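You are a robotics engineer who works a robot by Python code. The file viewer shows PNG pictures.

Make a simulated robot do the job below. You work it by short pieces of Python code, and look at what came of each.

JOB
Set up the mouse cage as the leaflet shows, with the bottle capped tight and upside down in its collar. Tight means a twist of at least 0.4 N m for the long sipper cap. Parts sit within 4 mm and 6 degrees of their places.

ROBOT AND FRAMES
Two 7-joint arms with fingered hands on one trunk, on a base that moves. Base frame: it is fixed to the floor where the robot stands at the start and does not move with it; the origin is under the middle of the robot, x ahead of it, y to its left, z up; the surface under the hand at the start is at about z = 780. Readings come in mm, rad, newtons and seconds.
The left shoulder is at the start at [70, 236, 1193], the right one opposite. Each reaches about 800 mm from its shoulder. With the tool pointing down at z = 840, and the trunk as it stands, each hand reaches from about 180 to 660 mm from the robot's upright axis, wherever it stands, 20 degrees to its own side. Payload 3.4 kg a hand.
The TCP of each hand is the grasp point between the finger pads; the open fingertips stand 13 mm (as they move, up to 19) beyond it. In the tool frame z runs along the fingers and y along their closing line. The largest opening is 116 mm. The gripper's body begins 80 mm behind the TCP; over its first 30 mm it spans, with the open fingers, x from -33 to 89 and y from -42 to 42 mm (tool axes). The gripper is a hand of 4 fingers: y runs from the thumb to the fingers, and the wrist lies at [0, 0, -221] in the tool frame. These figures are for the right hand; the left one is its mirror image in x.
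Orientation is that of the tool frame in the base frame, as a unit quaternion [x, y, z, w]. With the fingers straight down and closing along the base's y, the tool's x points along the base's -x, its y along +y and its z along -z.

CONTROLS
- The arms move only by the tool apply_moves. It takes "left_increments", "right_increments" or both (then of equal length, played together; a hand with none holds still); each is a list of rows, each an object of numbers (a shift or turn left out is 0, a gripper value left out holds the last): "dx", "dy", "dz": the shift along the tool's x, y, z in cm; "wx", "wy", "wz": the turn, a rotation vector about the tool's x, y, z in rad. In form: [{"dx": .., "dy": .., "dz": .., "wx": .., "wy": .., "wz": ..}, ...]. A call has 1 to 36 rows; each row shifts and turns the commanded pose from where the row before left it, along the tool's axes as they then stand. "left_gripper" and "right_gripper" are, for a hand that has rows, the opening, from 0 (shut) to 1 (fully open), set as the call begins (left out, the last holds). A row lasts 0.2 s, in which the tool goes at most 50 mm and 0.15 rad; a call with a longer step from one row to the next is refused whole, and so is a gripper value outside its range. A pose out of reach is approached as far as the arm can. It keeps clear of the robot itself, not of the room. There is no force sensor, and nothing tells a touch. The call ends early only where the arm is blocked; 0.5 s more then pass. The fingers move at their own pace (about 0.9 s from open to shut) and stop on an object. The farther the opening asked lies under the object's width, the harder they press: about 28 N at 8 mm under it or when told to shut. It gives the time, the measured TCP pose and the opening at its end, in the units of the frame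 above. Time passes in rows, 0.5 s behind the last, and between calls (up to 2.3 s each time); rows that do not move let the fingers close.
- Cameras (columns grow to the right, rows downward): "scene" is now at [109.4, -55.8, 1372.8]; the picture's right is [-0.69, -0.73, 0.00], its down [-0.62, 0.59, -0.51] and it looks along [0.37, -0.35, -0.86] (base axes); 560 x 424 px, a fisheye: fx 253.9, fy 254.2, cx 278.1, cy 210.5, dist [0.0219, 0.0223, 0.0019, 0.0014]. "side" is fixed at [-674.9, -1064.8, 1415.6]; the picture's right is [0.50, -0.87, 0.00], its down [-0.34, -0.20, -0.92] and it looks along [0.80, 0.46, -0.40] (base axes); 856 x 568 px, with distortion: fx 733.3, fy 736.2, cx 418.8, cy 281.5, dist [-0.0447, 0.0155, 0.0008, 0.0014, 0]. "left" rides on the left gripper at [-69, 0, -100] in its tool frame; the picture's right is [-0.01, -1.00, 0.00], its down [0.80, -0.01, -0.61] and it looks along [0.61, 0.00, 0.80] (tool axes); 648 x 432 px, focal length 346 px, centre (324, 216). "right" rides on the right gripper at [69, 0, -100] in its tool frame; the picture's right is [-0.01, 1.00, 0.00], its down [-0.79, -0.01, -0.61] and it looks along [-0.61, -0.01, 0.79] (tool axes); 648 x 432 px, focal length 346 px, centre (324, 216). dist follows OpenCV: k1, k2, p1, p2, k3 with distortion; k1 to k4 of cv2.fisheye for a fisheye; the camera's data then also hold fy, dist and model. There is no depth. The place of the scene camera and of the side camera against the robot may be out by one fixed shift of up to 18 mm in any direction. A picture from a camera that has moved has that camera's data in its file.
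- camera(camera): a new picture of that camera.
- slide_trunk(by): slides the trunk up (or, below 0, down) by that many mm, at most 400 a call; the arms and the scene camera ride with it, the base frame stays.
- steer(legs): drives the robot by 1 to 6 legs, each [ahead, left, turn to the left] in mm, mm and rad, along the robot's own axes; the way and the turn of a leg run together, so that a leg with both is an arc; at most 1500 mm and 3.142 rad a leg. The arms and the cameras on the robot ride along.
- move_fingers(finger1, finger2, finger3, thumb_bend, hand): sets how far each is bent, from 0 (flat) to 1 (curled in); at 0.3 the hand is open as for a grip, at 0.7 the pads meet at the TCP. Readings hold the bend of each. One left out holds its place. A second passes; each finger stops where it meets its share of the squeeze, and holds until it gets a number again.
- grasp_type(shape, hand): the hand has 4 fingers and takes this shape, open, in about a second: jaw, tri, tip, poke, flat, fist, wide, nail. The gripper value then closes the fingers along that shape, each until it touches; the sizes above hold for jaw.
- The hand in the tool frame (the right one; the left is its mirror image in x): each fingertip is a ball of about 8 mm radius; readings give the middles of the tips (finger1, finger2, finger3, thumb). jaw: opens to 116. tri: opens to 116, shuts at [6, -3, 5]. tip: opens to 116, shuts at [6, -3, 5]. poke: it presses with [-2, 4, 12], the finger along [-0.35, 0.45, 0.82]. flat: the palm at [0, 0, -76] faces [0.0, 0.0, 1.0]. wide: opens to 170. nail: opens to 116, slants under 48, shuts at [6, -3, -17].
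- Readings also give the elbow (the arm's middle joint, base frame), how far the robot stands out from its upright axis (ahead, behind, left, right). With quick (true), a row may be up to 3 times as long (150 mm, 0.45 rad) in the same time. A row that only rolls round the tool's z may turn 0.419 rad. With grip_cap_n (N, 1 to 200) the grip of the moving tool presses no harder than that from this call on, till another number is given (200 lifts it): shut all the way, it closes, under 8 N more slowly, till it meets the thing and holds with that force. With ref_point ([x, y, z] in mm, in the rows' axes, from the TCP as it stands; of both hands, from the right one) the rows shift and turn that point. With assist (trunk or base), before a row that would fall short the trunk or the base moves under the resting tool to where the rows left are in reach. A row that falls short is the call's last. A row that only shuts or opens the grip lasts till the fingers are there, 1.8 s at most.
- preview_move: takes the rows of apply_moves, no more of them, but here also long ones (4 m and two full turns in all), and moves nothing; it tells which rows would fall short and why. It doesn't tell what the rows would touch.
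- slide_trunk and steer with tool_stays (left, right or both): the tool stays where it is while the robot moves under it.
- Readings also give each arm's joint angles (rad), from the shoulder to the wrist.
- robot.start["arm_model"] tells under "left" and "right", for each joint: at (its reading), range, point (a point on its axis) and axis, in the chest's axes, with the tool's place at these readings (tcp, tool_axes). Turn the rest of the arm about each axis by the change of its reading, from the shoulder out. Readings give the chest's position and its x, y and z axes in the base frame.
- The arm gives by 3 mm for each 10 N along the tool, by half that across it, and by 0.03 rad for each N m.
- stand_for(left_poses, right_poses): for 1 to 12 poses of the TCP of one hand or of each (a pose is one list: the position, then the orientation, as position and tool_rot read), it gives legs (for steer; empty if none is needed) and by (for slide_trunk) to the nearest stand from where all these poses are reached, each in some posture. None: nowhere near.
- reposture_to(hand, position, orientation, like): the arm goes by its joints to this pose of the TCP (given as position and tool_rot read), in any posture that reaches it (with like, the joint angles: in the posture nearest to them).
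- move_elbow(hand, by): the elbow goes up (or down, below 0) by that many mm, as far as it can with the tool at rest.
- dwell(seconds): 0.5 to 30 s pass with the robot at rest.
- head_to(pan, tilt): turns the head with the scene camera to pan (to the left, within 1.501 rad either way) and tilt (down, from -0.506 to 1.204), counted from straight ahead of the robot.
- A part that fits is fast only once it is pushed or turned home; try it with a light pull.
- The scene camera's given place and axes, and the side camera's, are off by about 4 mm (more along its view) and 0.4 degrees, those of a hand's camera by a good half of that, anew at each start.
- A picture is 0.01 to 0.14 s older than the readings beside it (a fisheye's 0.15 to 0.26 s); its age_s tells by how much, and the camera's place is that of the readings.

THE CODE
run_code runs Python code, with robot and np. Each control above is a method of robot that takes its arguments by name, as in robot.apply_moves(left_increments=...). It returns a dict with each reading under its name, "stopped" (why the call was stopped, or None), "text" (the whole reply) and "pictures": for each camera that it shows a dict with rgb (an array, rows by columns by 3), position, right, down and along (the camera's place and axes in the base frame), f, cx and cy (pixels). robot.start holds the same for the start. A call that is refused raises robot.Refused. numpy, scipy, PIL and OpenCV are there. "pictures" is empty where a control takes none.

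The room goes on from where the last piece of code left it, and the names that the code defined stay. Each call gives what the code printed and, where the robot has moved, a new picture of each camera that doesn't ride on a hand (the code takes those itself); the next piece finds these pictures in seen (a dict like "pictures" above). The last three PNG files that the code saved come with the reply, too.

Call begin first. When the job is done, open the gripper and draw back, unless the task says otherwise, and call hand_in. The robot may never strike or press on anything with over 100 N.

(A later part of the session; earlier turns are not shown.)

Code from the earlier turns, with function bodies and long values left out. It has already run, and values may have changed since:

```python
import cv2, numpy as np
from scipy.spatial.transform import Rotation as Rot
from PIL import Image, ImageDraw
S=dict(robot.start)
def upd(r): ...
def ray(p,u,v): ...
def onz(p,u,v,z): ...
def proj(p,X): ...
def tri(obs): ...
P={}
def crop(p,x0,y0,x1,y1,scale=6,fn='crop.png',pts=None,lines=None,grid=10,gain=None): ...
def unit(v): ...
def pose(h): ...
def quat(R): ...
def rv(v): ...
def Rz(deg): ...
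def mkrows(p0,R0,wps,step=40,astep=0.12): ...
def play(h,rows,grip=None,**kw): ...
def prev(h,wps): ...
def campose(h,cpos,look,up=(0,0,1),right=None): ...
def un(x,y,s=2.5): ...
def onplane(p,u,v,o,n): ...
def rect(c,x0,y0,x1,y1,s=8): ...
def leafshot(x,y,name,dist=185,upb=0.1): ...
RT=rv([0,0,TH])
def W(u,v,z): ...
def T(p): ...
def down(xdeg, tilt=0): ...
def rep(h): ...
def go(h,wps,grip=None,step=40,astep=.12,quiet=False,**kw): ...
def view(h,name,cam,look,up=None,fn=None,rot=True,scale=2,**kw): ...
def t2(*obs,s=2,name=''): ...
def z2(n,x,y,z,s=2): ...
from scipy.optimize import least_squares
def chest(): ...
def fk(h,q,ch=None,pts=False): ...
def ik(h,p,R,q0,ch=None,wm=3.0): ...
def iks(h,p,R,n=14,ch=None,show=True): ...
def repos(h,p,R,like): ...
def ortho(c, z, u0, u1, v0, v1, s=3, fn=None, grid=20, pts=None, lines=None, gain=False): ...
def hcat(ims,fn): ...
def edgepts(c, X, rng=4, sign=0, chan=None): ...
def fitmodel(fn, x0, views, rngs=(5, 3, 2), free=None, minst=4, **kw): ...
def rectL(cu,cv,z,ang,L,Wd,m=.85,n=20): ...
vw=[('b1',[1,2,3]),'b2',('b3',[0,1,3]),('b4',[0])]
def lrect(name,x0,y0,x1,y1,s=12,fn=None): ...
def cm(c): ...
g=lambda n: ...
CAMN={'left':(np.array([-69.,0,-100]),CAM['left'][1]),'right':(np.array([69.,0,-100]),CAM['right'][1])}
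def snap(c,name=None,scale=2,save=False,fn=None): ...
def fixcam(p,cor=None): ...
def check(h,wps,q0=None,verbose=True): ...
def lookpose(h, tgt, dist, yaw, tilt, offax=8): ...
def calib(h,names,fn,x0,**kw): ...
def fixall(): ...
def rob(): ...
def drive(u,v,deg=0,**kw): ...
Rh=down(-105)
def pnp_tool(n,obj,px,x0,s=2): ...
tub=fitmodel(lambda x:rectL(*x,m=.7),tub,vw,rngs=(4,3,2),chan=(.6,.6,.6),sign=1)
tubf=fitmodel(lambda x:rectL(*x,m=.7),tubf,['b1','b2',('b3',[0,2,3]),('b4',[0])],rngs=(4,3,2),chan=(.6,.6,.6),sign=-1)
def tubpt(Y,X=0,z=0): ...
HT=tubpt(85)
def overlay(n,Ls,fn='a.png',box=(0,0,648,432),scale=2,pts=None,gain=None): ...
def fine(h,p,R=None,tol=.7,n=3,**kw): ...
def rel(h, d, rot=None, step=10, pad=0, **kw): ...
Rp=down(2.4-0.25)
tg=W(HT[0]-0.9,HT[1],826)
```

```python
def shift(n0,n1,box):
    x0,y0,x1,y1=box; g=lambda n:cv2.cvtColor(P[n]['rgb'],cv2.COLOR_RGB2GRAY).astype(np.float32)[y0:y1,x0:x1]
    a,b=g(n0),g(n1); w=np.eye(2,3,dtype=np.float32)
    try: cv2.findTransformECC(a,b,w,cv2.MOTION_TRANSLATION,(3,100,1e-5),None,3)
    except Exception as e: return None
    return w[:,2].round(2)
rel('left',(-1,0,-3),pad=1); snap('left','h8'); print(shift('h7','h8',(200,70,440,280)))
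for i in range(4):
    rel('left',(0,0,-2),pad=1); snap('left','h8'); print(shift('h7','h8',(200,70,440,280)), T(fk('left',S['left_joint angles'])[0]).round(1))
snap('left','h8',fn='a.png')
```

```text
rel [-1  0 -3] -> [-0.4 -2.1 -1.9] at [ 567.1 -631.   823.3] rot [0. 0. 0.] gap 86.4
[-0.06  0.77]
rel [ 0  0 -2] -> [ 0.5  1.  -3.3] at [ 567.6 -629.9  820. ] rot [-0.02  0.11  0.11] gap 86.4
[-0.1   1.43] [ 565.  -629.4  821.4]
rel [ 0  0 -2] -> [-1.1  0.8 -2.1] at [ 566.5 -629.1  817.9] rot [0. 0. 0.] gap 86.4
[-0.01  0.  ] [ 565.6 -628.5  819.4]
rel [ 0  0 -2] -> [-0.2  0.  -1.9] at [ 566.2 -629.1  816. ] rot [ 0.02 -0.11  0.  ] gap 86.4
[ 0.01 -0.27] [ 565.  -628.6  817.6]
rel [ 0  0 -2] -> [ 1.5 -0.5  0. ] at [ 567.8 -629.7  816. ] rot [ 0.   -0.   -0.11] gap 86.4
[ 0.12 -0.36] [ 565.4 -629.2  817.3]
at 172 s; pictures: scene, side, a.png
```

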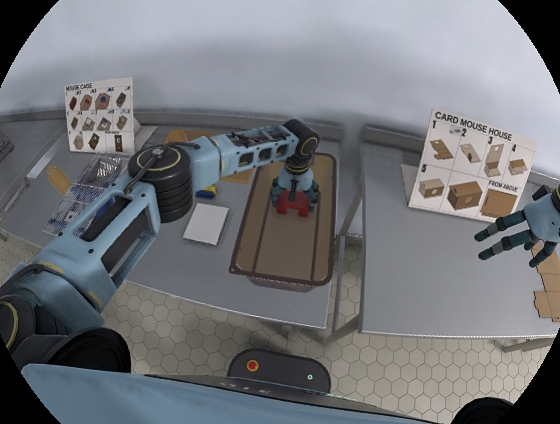

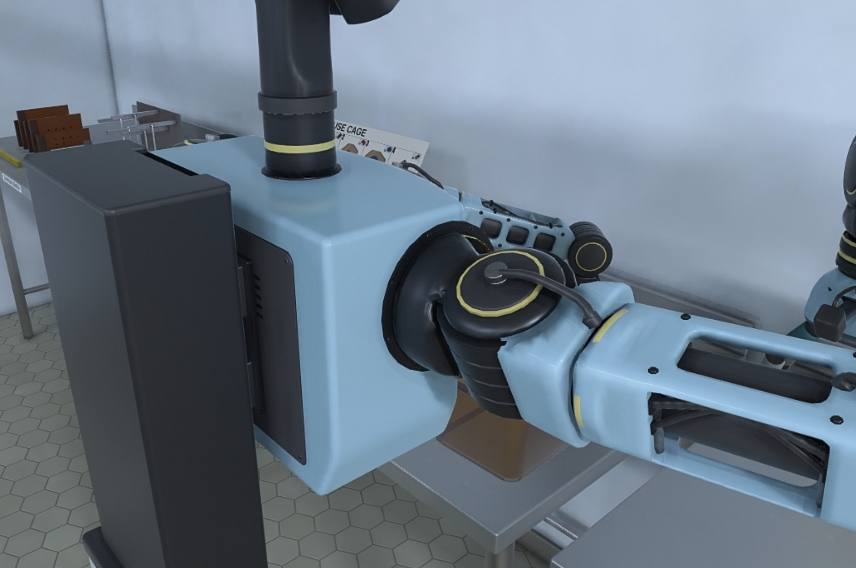

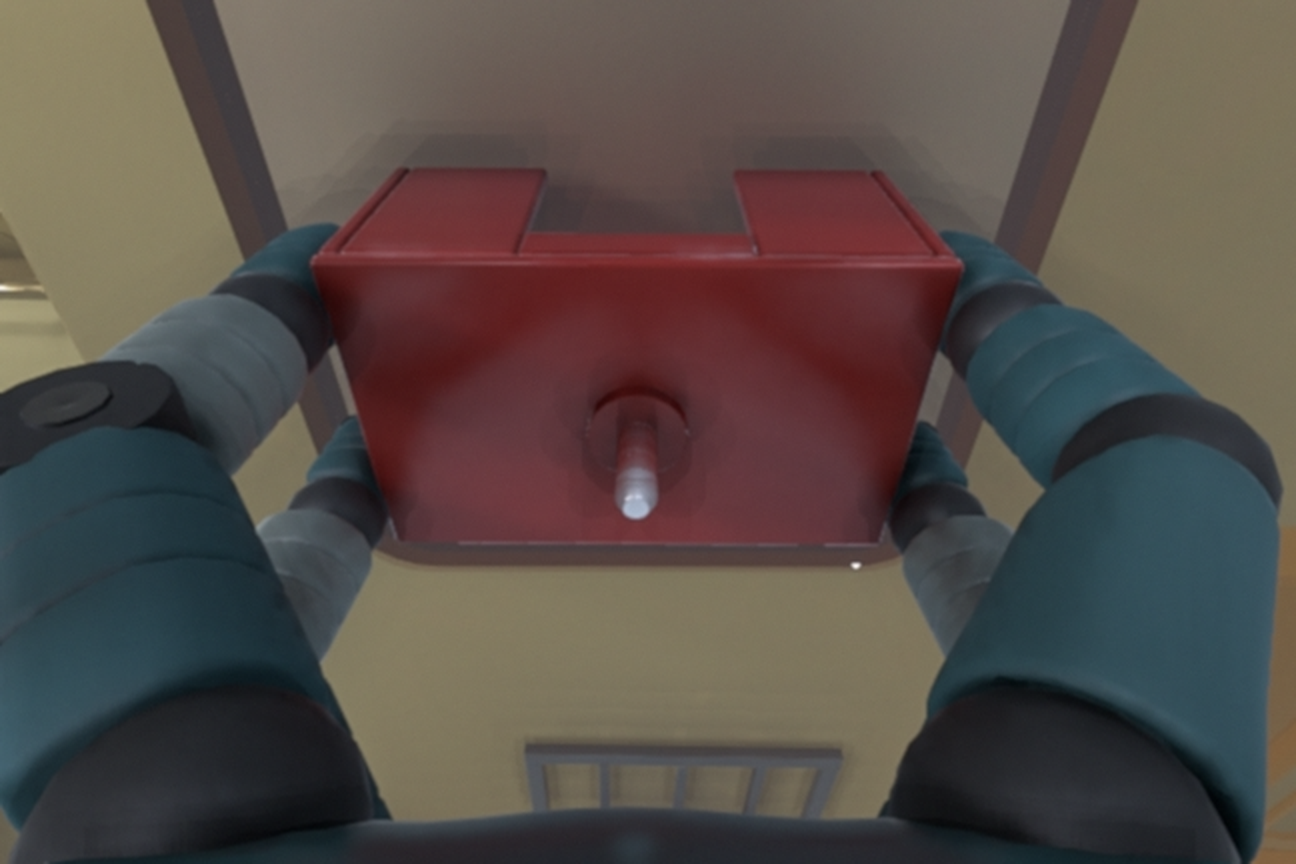

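```python
rel('left',(0,0,1))
upd(robot.apply_moves(left_increments=[dict(dx=0)],left_gripper=0.88))
rel('left',(0,0,60),step=15); snap('left','h9')
rel('left',(0,0,130),step=30)
w=lookpose('left',(555,-630,800),300,0,5,12); go('left',w); snap('left','h10')
upd(robot.grasp_type(shape='wide',hand='left'))
w=lookpose('left',(485,-632,800),440,0,8,3); go('left',w); snap('left','h11',fn='a.png')
hut2=fitmodel(lambda x:rectL(*x,m=.8),[567.5,-629,825,92.4,90,56],['h9','h10','h11'],rngs=(4,3,2),chan=(1,-.5,-.5),sign=-1)
tl=fitmodel(lambda x:rectL(*x,m=.7),tubf,[('h10',[0,1,3]),'h11'],rngs=(4,3,2),chan=(.6,.6,.6),sign=-1,free=[0,1,3])
tr=fitmodel(lambda x:rectL(*x,m=.7),tub,['h11'],rngs=(4,3,2),chan=(.6,.6,.6),sign=1,free=[0,1,2,3])
```

```text
rel [0 0 1] -> [ 0.  -0.1  0. ] at [ 567.8 -629.8  816. ] rot [0. 0. 0.] gap 86.4
rel [ 0  0 60] -> [-0.5  1.2 61. ] at [ 565.9 -628.9  875.4] rot [0. 0. 0.] gap 103.5
rel [  0   0 130] -> [ -0.2  -1.7 129.3] at [ 565.7 -630.7 1004.7] rot [-0.    0.    0.11] gap 103.5
err [2.3 1.3 9.5] [-0.02 -6.78  0.76] left T [ 562.  -629.6  988.7] x [ 0.972  0.004 -0.233] z [-0.233 -0.002 -0.972] gap 103.5 q [ 1.6  -0.15 -1.57  0.28  1.69 -1.81 -1.11] elb [ 324. -523. 1196.]
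err [-1.7  1.2 -0.4] [ 0.02 -0.15  0.16] left T [ 440.3 -631.7 1113.1] x [ 0.898 -0.006 -0.44 ] z [-0.44   0.001 -0.898] gap 168.1 q [ 1.88  0.23 -1.67  1.09  2.22 -1.97 -0.61] elb [ 321. -420. 1266.]
fit [ 566.51 -630.94  826.61   91.84   88.93   55.31] mad 0.25 {'h9': [-0.2, 1.3, 0.8, -0.1], 'h10': [0.2, 0.1, -0.2, -0.0], 'h11': [0.3, -1.2, -0.3, 0.7]}
fit [ 481.58 -633.61  785.93    2.27  306.48  137.21] mad 0.21 {'h10': [-0.9, -0.2, -0.0], 'h11': [0.0, -0.1, -0.2, -0.4]}
fit [ 481.75 -633.89  915.61    2.18  372.85  203.57] mad 0.08 {'h11': [0.0, -0.0, 0.0]}
at 180 s; pictures: scene, side, a.png
```

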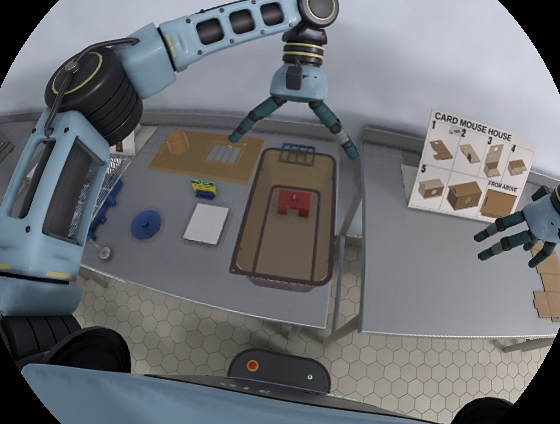

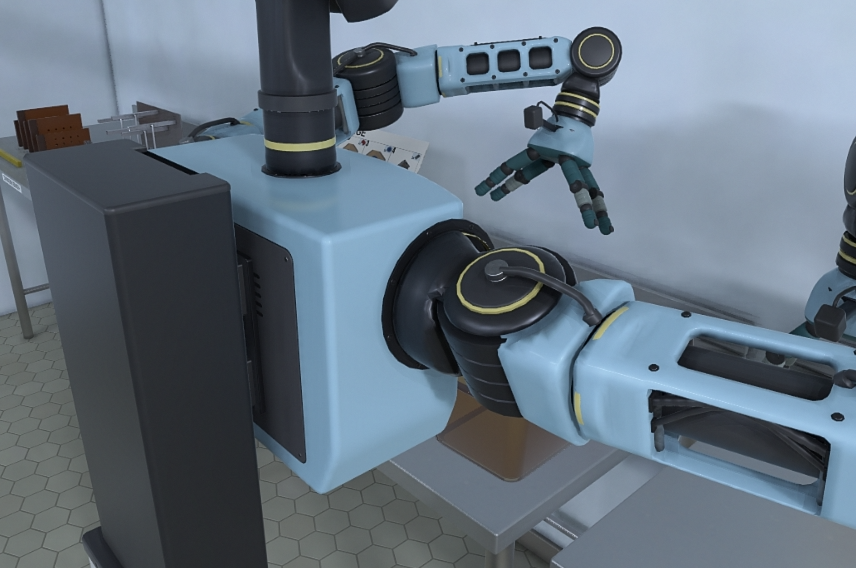

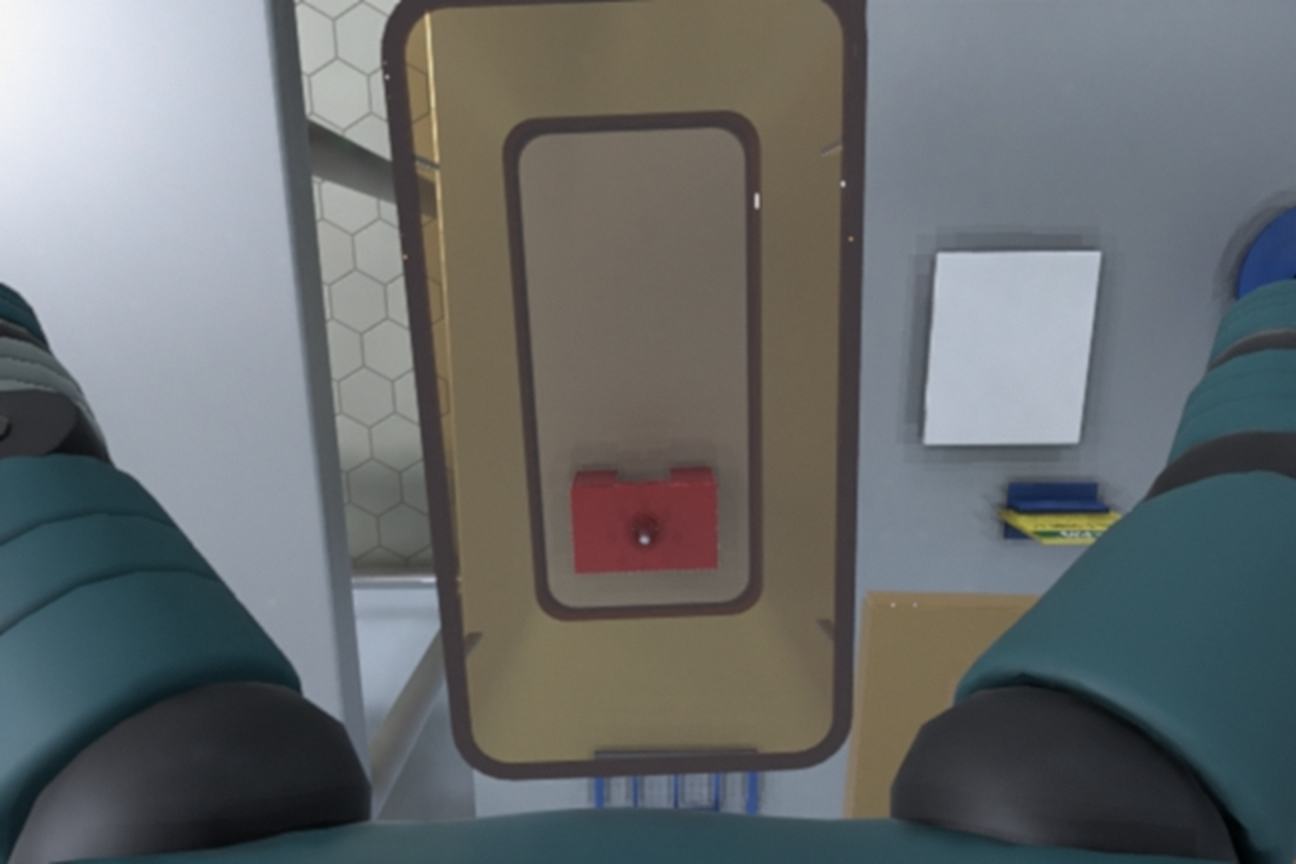

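```python
go('left',(W(420,-260,1030),down(0)),grip=1)
upd(robot.grasp_type(shape='jaw',hand='left'))
WH=(410,-213,790)
for i,c in enumerate([(230,0,25,12),(200,0,42,8),(220,-70,35,10)]):
    w=lookpose('left',WH,*c); print(T(w[0]).round(),T(w[0]+w[1]@CAMN['left'][0]).round())
    if i==1: continue
    go('left',w); snap('left',f'w{i}')
crop(P['w0'],200,50,450,250,5,'a.png',grid=20); crop(P['w2'],200,50,450,250,5,'b.png',grid=20)
crop(P['d0'],305,305,380,355,14,'c.png',gain=True)
```

```text
err [ 1.8  1.2 -1.3] [ 0.08  0.24 -0.08] left T [ 421.8 -258.8 1028.7] x [ 1.    -0.001 -0.004] z [-0.004  0.001 -1.   ] gap 168.1 q [ 1.88  1.42 -1.72  1.75  1.65 -1.71 -1.23] elb [ 129. -184. 1207.]
[ 383. -214.  897.] [ 314. -214.  997.]
err [-1.5 -0.6  0.3] [-0.16 -0.04  0.28] left T [ 381.2 -214.5  896.9] x [ 1.    -0.003 -0.004] z [-0.004 -0.001 -1.   ] gap 116.0 q [ 1.63  1.58 -1.84  1.79  1.52 -1.36 -1.36] elb [  89. -178. 1184.]
[ 367. -214.  855.] [ 278. -214.  937.]
[ 395. -173.  879.] [367. -96. 969.]
err [ 1.7 -1.  -0.5] [-0.07 -0.2  -0.46] left T [ 396.3 -174.1  878.6] x [ 0.323 -0.936  0.137] z [ 0.051 -0.127 -0.991] gap 116.0 q [ 1.53  1.56 -1.8   1.54  1.72 -1.25 -2.87] elb [  91. -180. 1182.]
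at 188 s; pictures: scene, side, a.png, b.png, c.png
```

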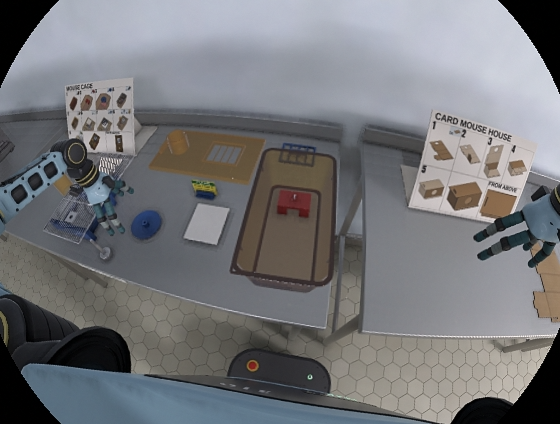

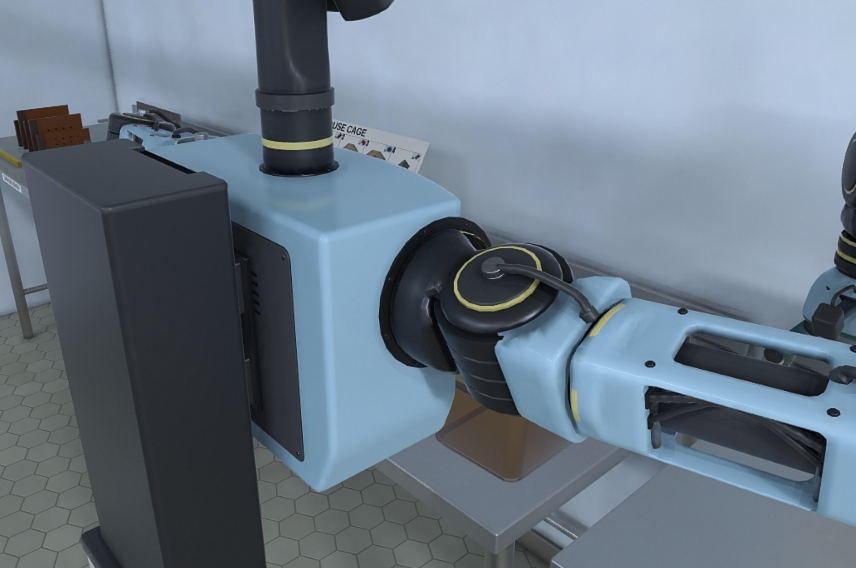

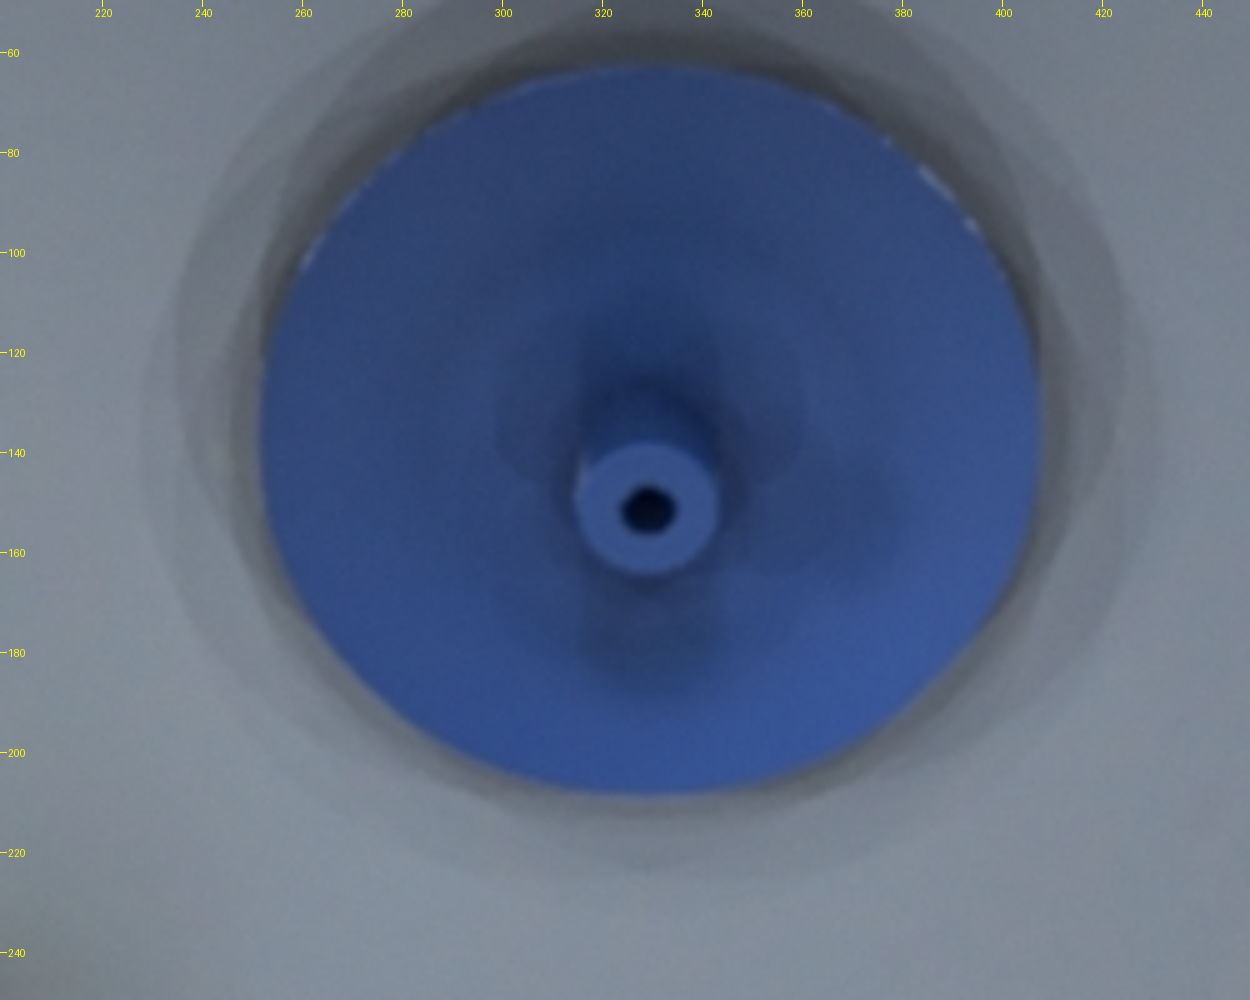

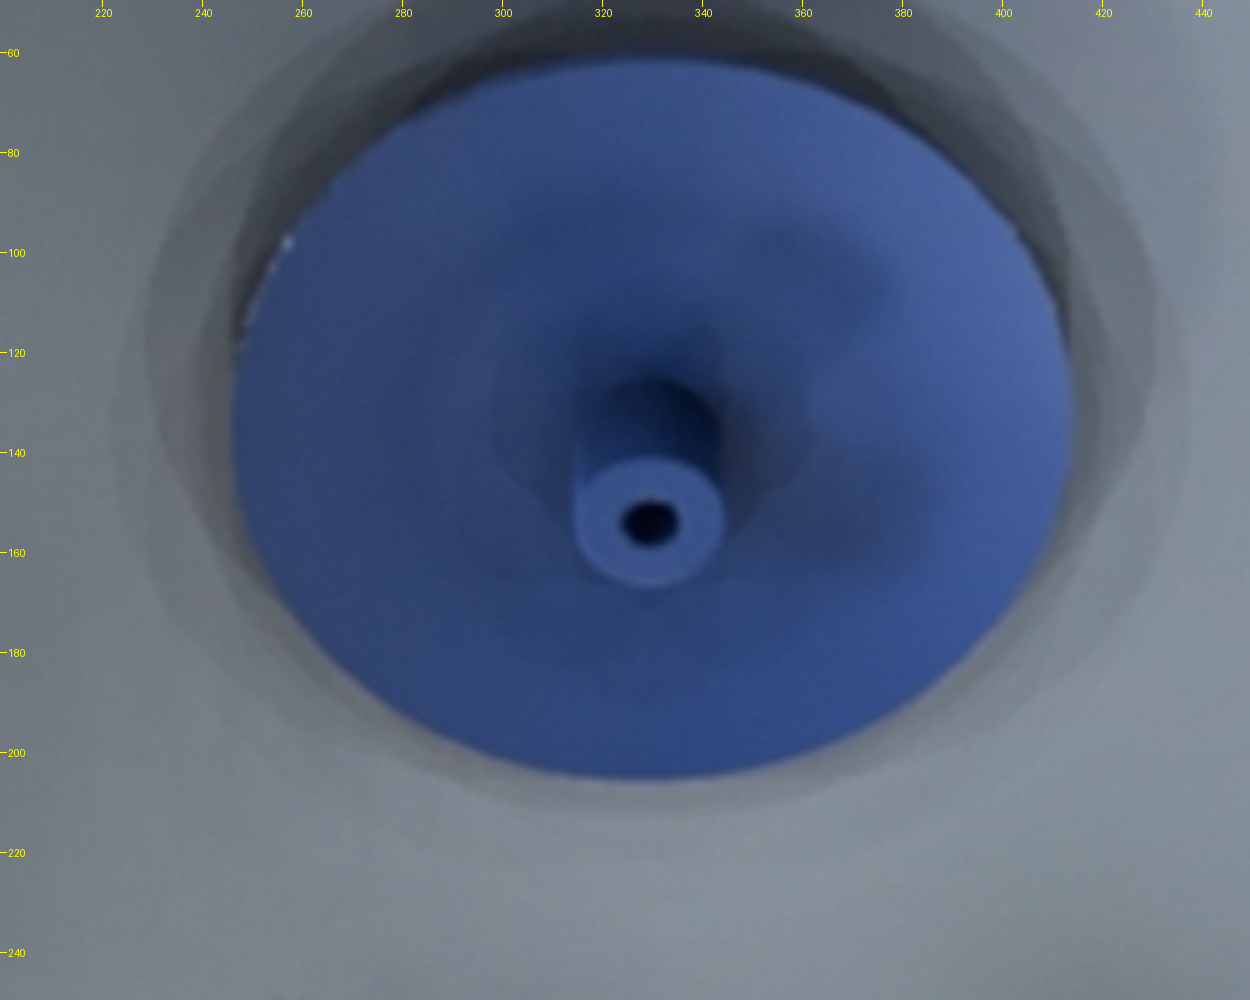

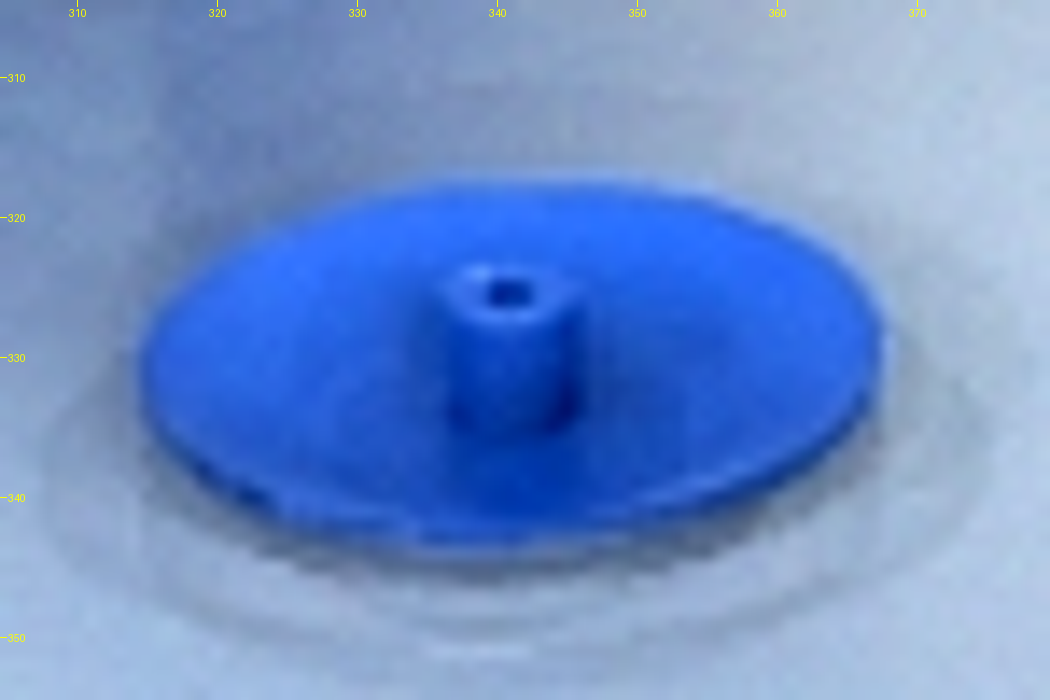

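```python
def circ(cu,cv,z,r,a0=0,a1=360,n=48):
    a=np.radians(np.linspace(a0,a1,n,endpoint=(a1-a0)<360)); return np.stack([cu+r*np.cos(a),cv+r*np.sin(a),z+0*a],1)
rim=fitmodel(lambda x:[circ(*x)],[409,-212,793,50],['w0','w2','a6','cr0','cr5','cr3'],rngs=(5,3,2),chan=(-1,0,1),sign=-1)
hole=fitmodel(lambda x:[circ(*x,n=16)],[rim[0],rim[1],804,3.4],['w0','w2','a6','cr0','cr5','cr3','b7'],rngs=(3,2,2),chan=(0,.5,1),sign=1)
hub=fitmodel(lambda x:[circ(*x,n=24)],[hole[0],hole[1],hole[2],9],['w0','w2'],rngs=(2,2),chan=(0,.5,1),sign=-1,minst=2,free=[3])
c=P['h9']; crop(c,280,90,360,190,10,'a.png',gain=True)
c=P['h5']; crop(c,280,180,360,280,10,'b.png',gain=True)
crop(P['a4'],255,145,305,185,20,'c.png',gain=True)
```

```text
fit [ 414.85 -209.74  791.27   50.38] mad 0.38 {'w0': [0.1], 'w2': [0.6], 'a6': [0.6], 'cr0': [0.1], 'cr5': [-0.2], 'cr3': [-0.3]}
fit [ 414.75 -209.51  799.63    3.15] mad 0.26 {'w0': [-0.0], 'w2': [0.0], 'a6': [0.5], 'cr0': [-0.0], 'cr5': [0.0], 'cr3': [0.0], 'b7': [-0.2]}
fit [ 414.75 -209.51  799.63    8.97] mad 0.53 {'w0': [0.1], 'w2': [-0.0]}
at 188 s; pictures: a.png, b.png, c.png
```

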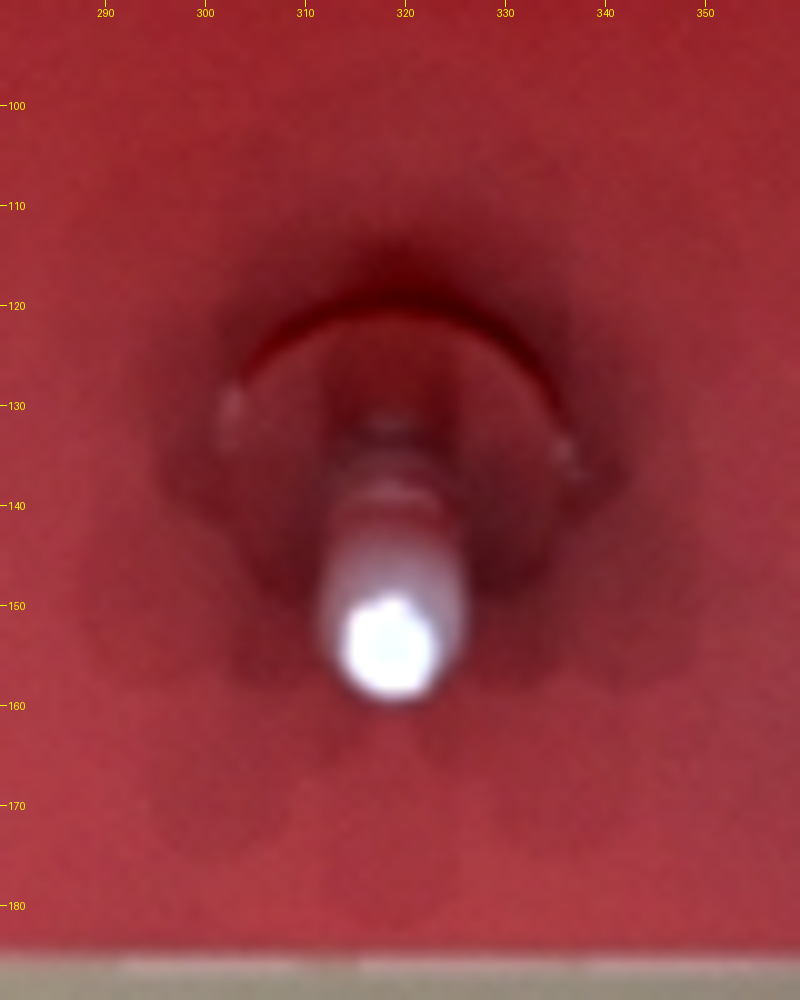

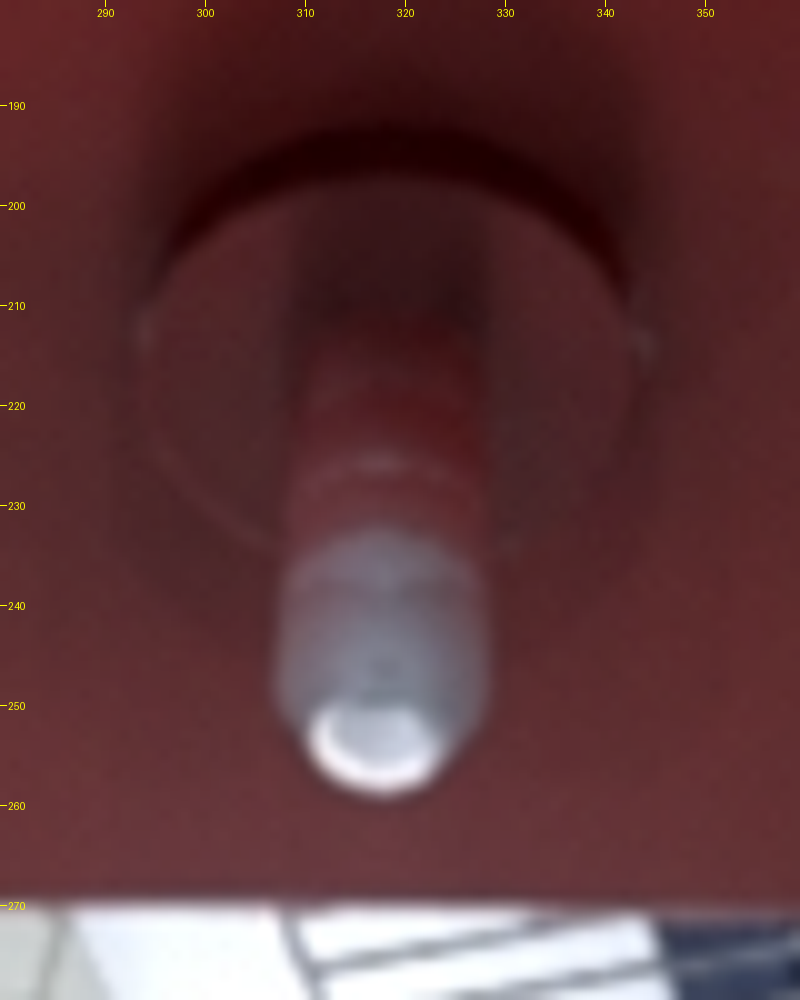

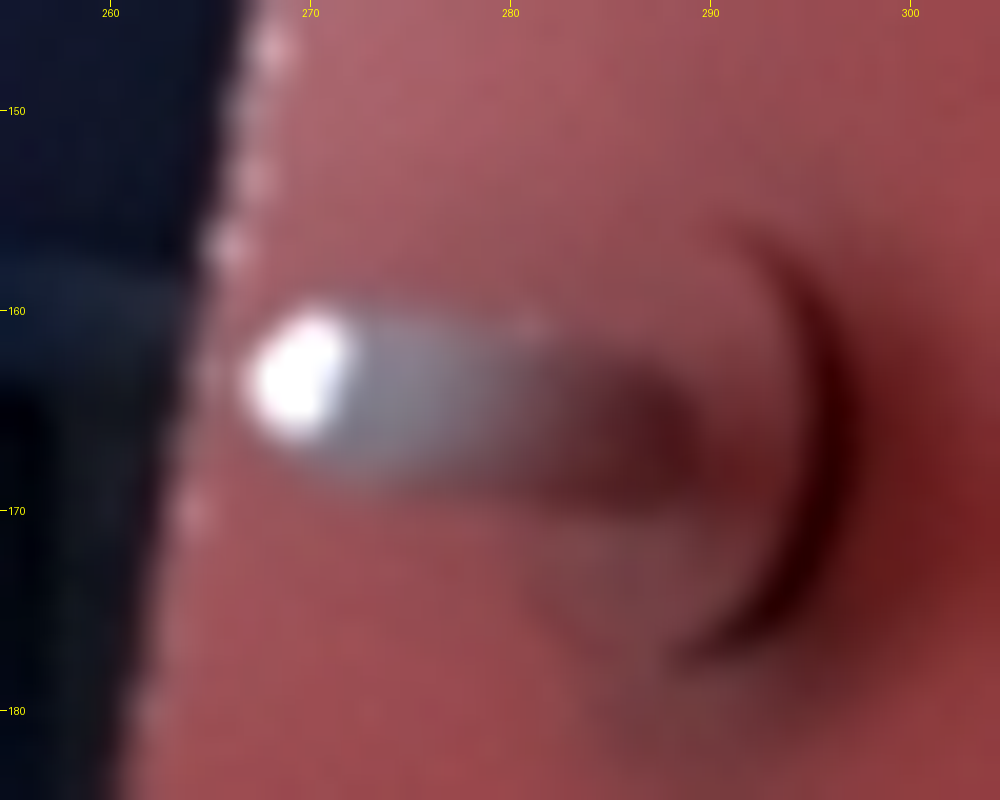

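```python
Rw=down(0)
go('left',[(W(410,-200,930),None),(W(414.8,-209.6,900),Rw)])
go('left',(W(414.8,-209.6,830),Rw),step=20); snap('left','w3')
rim2=fitmodel(lambda x:[circ(*x)],rim,['w3'],rngs=(4,2),chan=(-1,0,1),sign=-1,free=[0,1])
tg=W((rim[0]+rim2[0])/2,(rim[1]+rim2[1])/2,795)
go('left',(tg+[0,0,6],Rw),step=10); fine('left',tg,Rw,n=2)
snap('left','w4',fn='a.png')
```

```text
err [ 0.  -1.   0.6] [0.08 0.24 0.15] left T [ 414.8 -210.6  900.6] x [ 1.     0.003 -0.004] z [-0.004  0.001 -1.   ] gap 116.0 q [ 1.48  1.47 -1.69  1.65  1.54 -1.37 -1.38] elb [ 117. -185. 1184.]
err [0.1 0.9 0.1] [ 0.02 -0.11  0.03] left T [ 414.9 -208.7  830.1] x [1.    0.001 0.002] z [ 0.002  0.    -1.   ] gap 116.0 q [ 1.34  1.4  -1.75  1.55  1.53 -1.17 -1.4 ] elb [ 134. -188. 1174.]
fit [ 415.86 -210.24  791.27   50.38] mad 0.31 {'w3': [0.3]}
err [-0.4 -0.5 -1.2] [ 0.02 -0.11  0.03] left T [ 415.  -210.4  799.8] x [1.    0.001 0.002] z [ 0.002  0.    -1.   ] gap 116.0 q [ 1.28  1.35 -1.76  1.5   1.54 -1.09 -1.4 ] elb [ 142. -192. 1162.]
fine err [-0.5 -0.7  0.6] [-0.15  0.21  0.03]
at 195 s; pictures: scene, side, a.png
```

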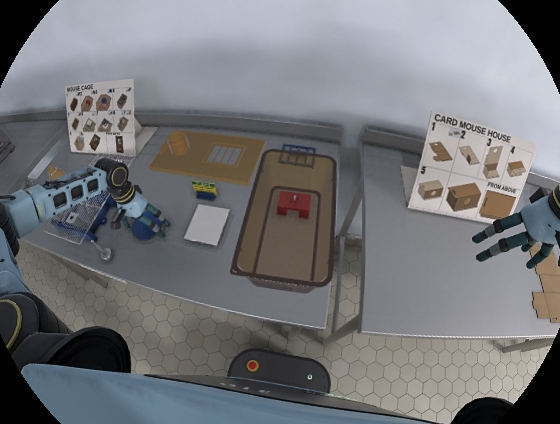

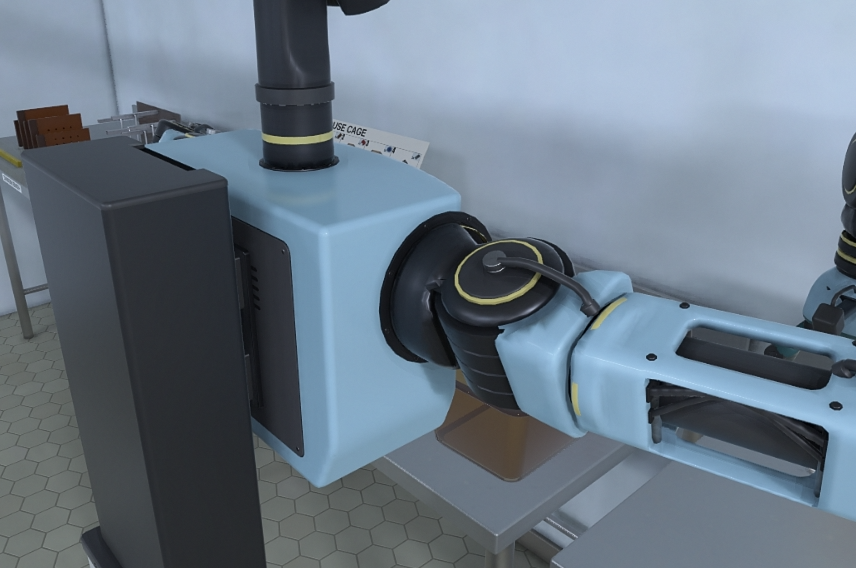

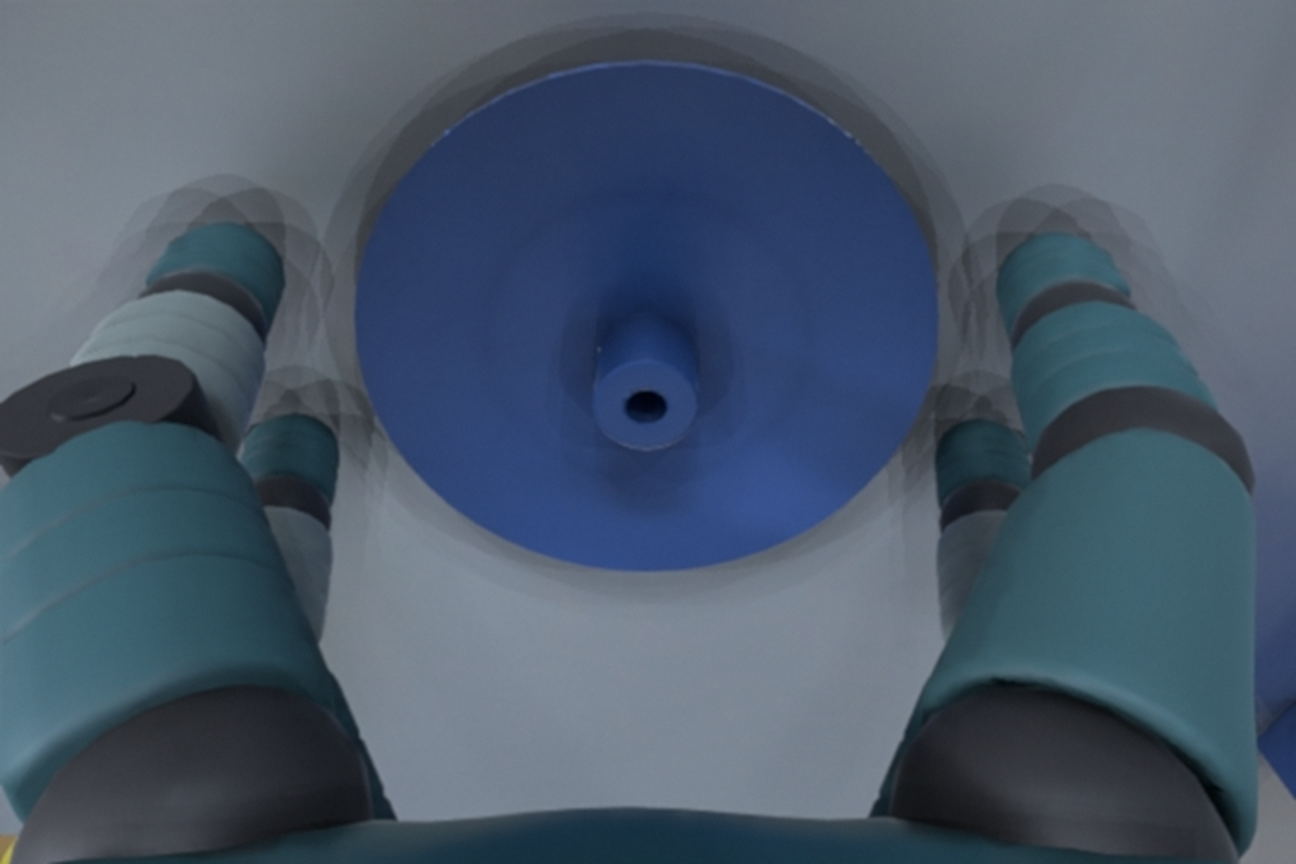

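```python
rel('left',(0.5,1,-1.5),pad=1)
r=upd(robot.apply_moves(left_increments=[dict(dx=0)],left_gripper=0.65,grip_cap_n=7)); rep('left'); print(S['left_fingertips'])
upd(robot.dwell(seconds=0.5)); print(S['left_finger_gap'])
snap('left','w5')
rel('left',(0,0,24),step=8); snap('left','w6',fn='a.png')
def toolfit(n,fn,x0,**kw):
    # fn gives polylines in the tool frame
    t,R=P[n]['tool']
    return fitmodel(lambda x:[T(L@R.T+t) for L in fn(x)],x0,[n],**kw)
def tcirc(x,r,z=0,n=48,a0=0,a1=360):
    # circle in tool frame (z down), CCW seen from above
    L=circ(0,0,0,r,a0,a1,n)*[1,-1,1]+[0,0,z]; return L@rv([np.radians(x[3]),np.radians(x[4]),0]).T+x[:3]
for n in('w4','w5','w6'):
    x=toolfit(n,lambda x:[tcirc(x,50.2)],[0,0,3,0,0],rngs=(8,4,2),chan=(-1,0,1),sign=-1)
    y=toolfit(n,lambda y:[tcirc(np.r_[y,0,0],3.3,n=20)],[x[0],x[1],x[2]-8.5],rngs=(5,3,2),chan=(0,.5,1),sign=1,free=[0,1])
```

```text
rel [ 0.5  1.  -1.5] -> [ 0.7  2.3 -1.5] at [ 415.5 -208.4  794.1] rot [-0.04  0.23 -0.11] gap 116.0
left T [ 415.5 -208.4  794. ] x [ 1.    -0.001 -0.008] z [-0.008 -0.003 -1.   ] gap 86.9 q [ 1.27  1.33 -1.77  1.47  1.54 -1.08 -1.41] elb [ 144. -195. 1160.]
[[-18.5, 50.7, 4.4], [18.3, 52.0, 4.9], [19.6, -51.0, 4.4], [-18.8, -51.0, 5.2]]
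86.9
rel [ 0  0 24] -> [-1.2 -2.5 23.6] at [ 414.4 -210.9  817.6] rot [0. 0. 0.] gap 86.9
fit [ 0.68 -0.88  4.38  0.28  0.7 ] mad 0.16 {'w4': [0.0]}
fit [ 0.83 -0.77 -4.12] mad 0.22 {'w4': [-0.2]}
fit [0.25 0.01 3.23 0.17 0.92] mad 0.23 {'w5': [-0.0]}
fit [ 0.43  0.17 -5.27] mad 0.24 {'w5': [-0.2]}
fit [ 0.25 -0.    3.61  0.16  1.35] mad 0.21 {'w6': [0.0]}
fit [ 0.7   0.18 -4.89] mad 0.29 {'w6': [-0.3]}
at 198 s; pictures: scene, side, a.png
```

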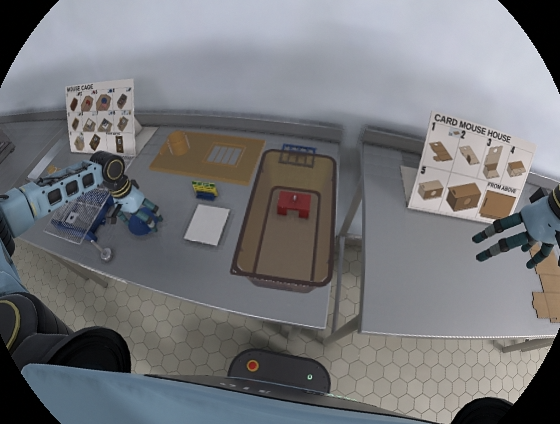

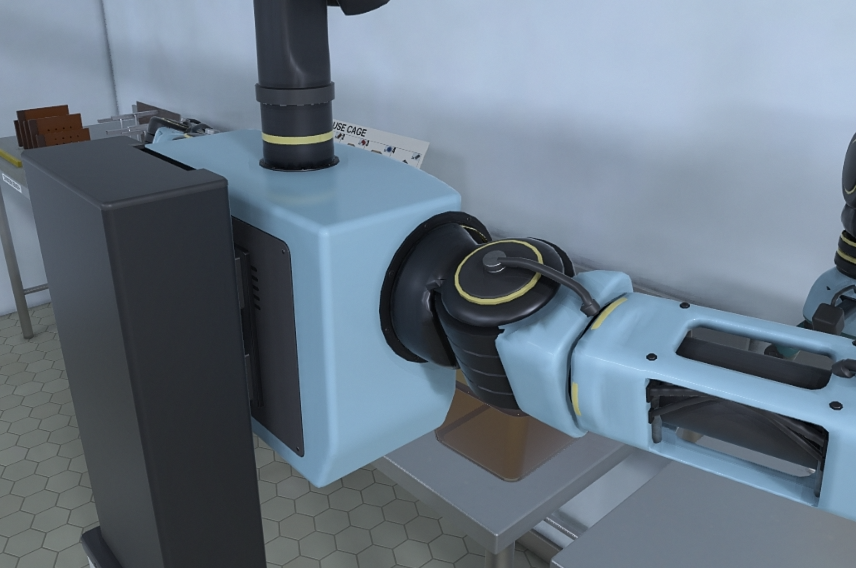

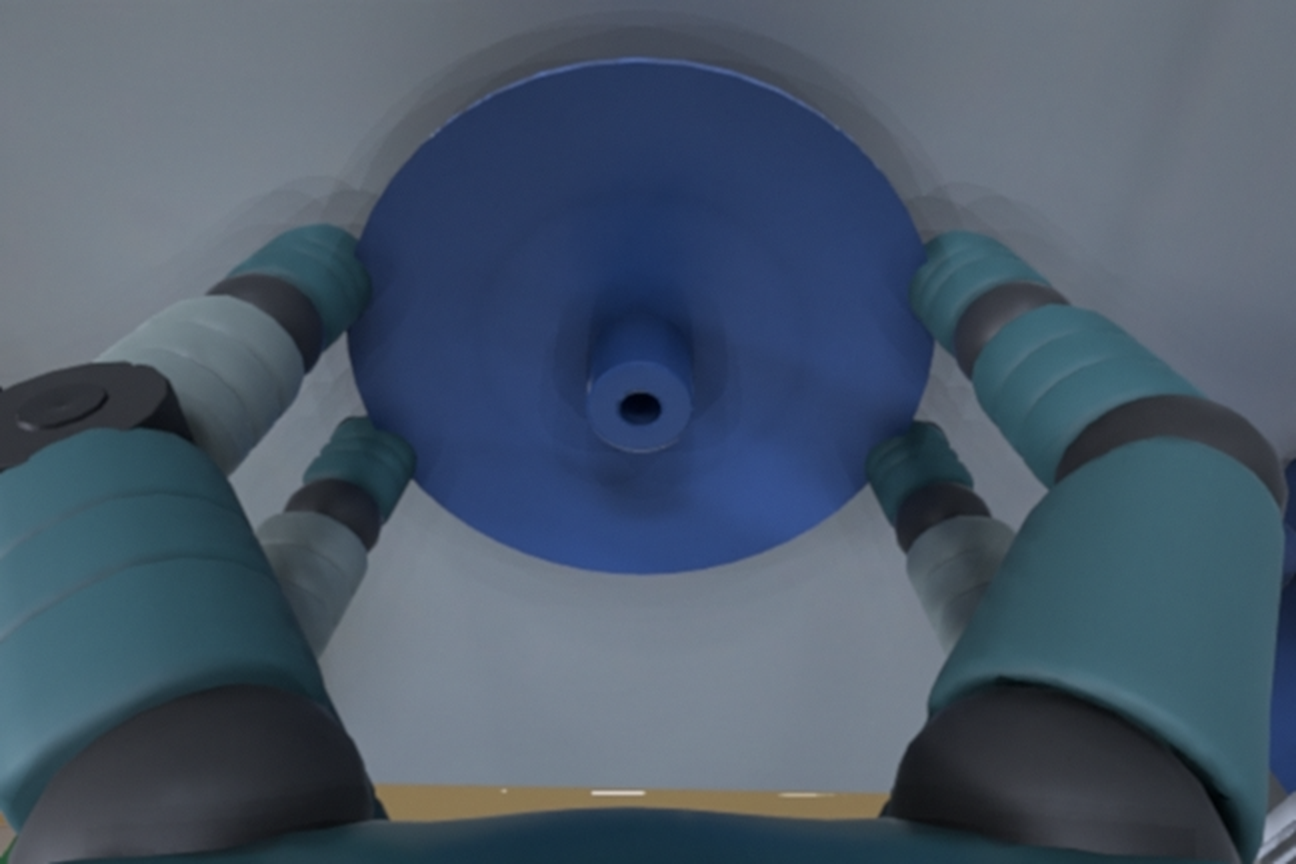

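```python
Rw=down(0,-1.0)
go('left',(W(415,-215,990),Rw),step=25)
go('left',(W(500,-630,990),Rw),step=35)
obs=[]
for i,(u,z) in enumerate([(470,930),(470,890),(480,875)]):
    go('left',(W(u,-630.5,z),Rw),step=20); snap('left',f'p{i}')
hcat([Image.fromarray(P[f'p{i}']['rgb']) for i in range(3)],'a.png')
```

```text
err [-0.2 -0.  -0.3] [-0.11 -0.32  0.03] left T [ 414.8 -215.   989.7] x [ 1.     0.001 -0.012] z [-0.012 -0.002 -1.   ] gap 86.8 q [ 1.52  1.48 -1.47  1.68  1.58 -1.64 -1.37] elb [ 110. -183. 1193.]
err [-1.2  1.6 -0.2] [ 0.12 -0.28  0.03] left T [ 498.8 -628.4  989.8] x [ 1.     0.001 -0.012] z [-0.012  0.002 -1.   ] gap 86.8 q [ 1.63  0.38 -1.58  1.42  1.63 -1.59 -0.52] elb [ 321. -380. 1205.]
err [-0.4  0.1  0.3] [0.14 0.3  0.03] left T [ 469.6 -630.4  930.3] x [ 1.     0.001 -0.023] z [-0.023  0.002 -1.   ] gap 86.8 q [ 1.52  0.43 -1.63  1.56  1.55 -1.5  -0.43] elb [ 317. -368. 1178.]
err [ 0.8  0.8 -2. ] [-0.15 -0.09  0.03] left T [ 470.8 -629.7  888. ] x [ 1.     0.001 -0.016] z [-0.016 -0.003 -1.   ] gap 86.8 q [ 1.44  0.41 -1.67  1.53  1.47 -1.42 -0.44] elb [ 317. -370. 1164.]
err [-0.9 -0.4  1.5] [-0.15 -0.09  0.03] left T [ 479.1 -630.9  876.5] x [ 1.     0.001 -0.016] z [-0.016 -0.003 -1.   ] gap 86.9 q [ 1.42  0.39 -1.68  1.47  1.46 -1.4  -0.47] elb [ 320. -377. 1155.]
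at 207 s; pictures: scene, side, a.png
```

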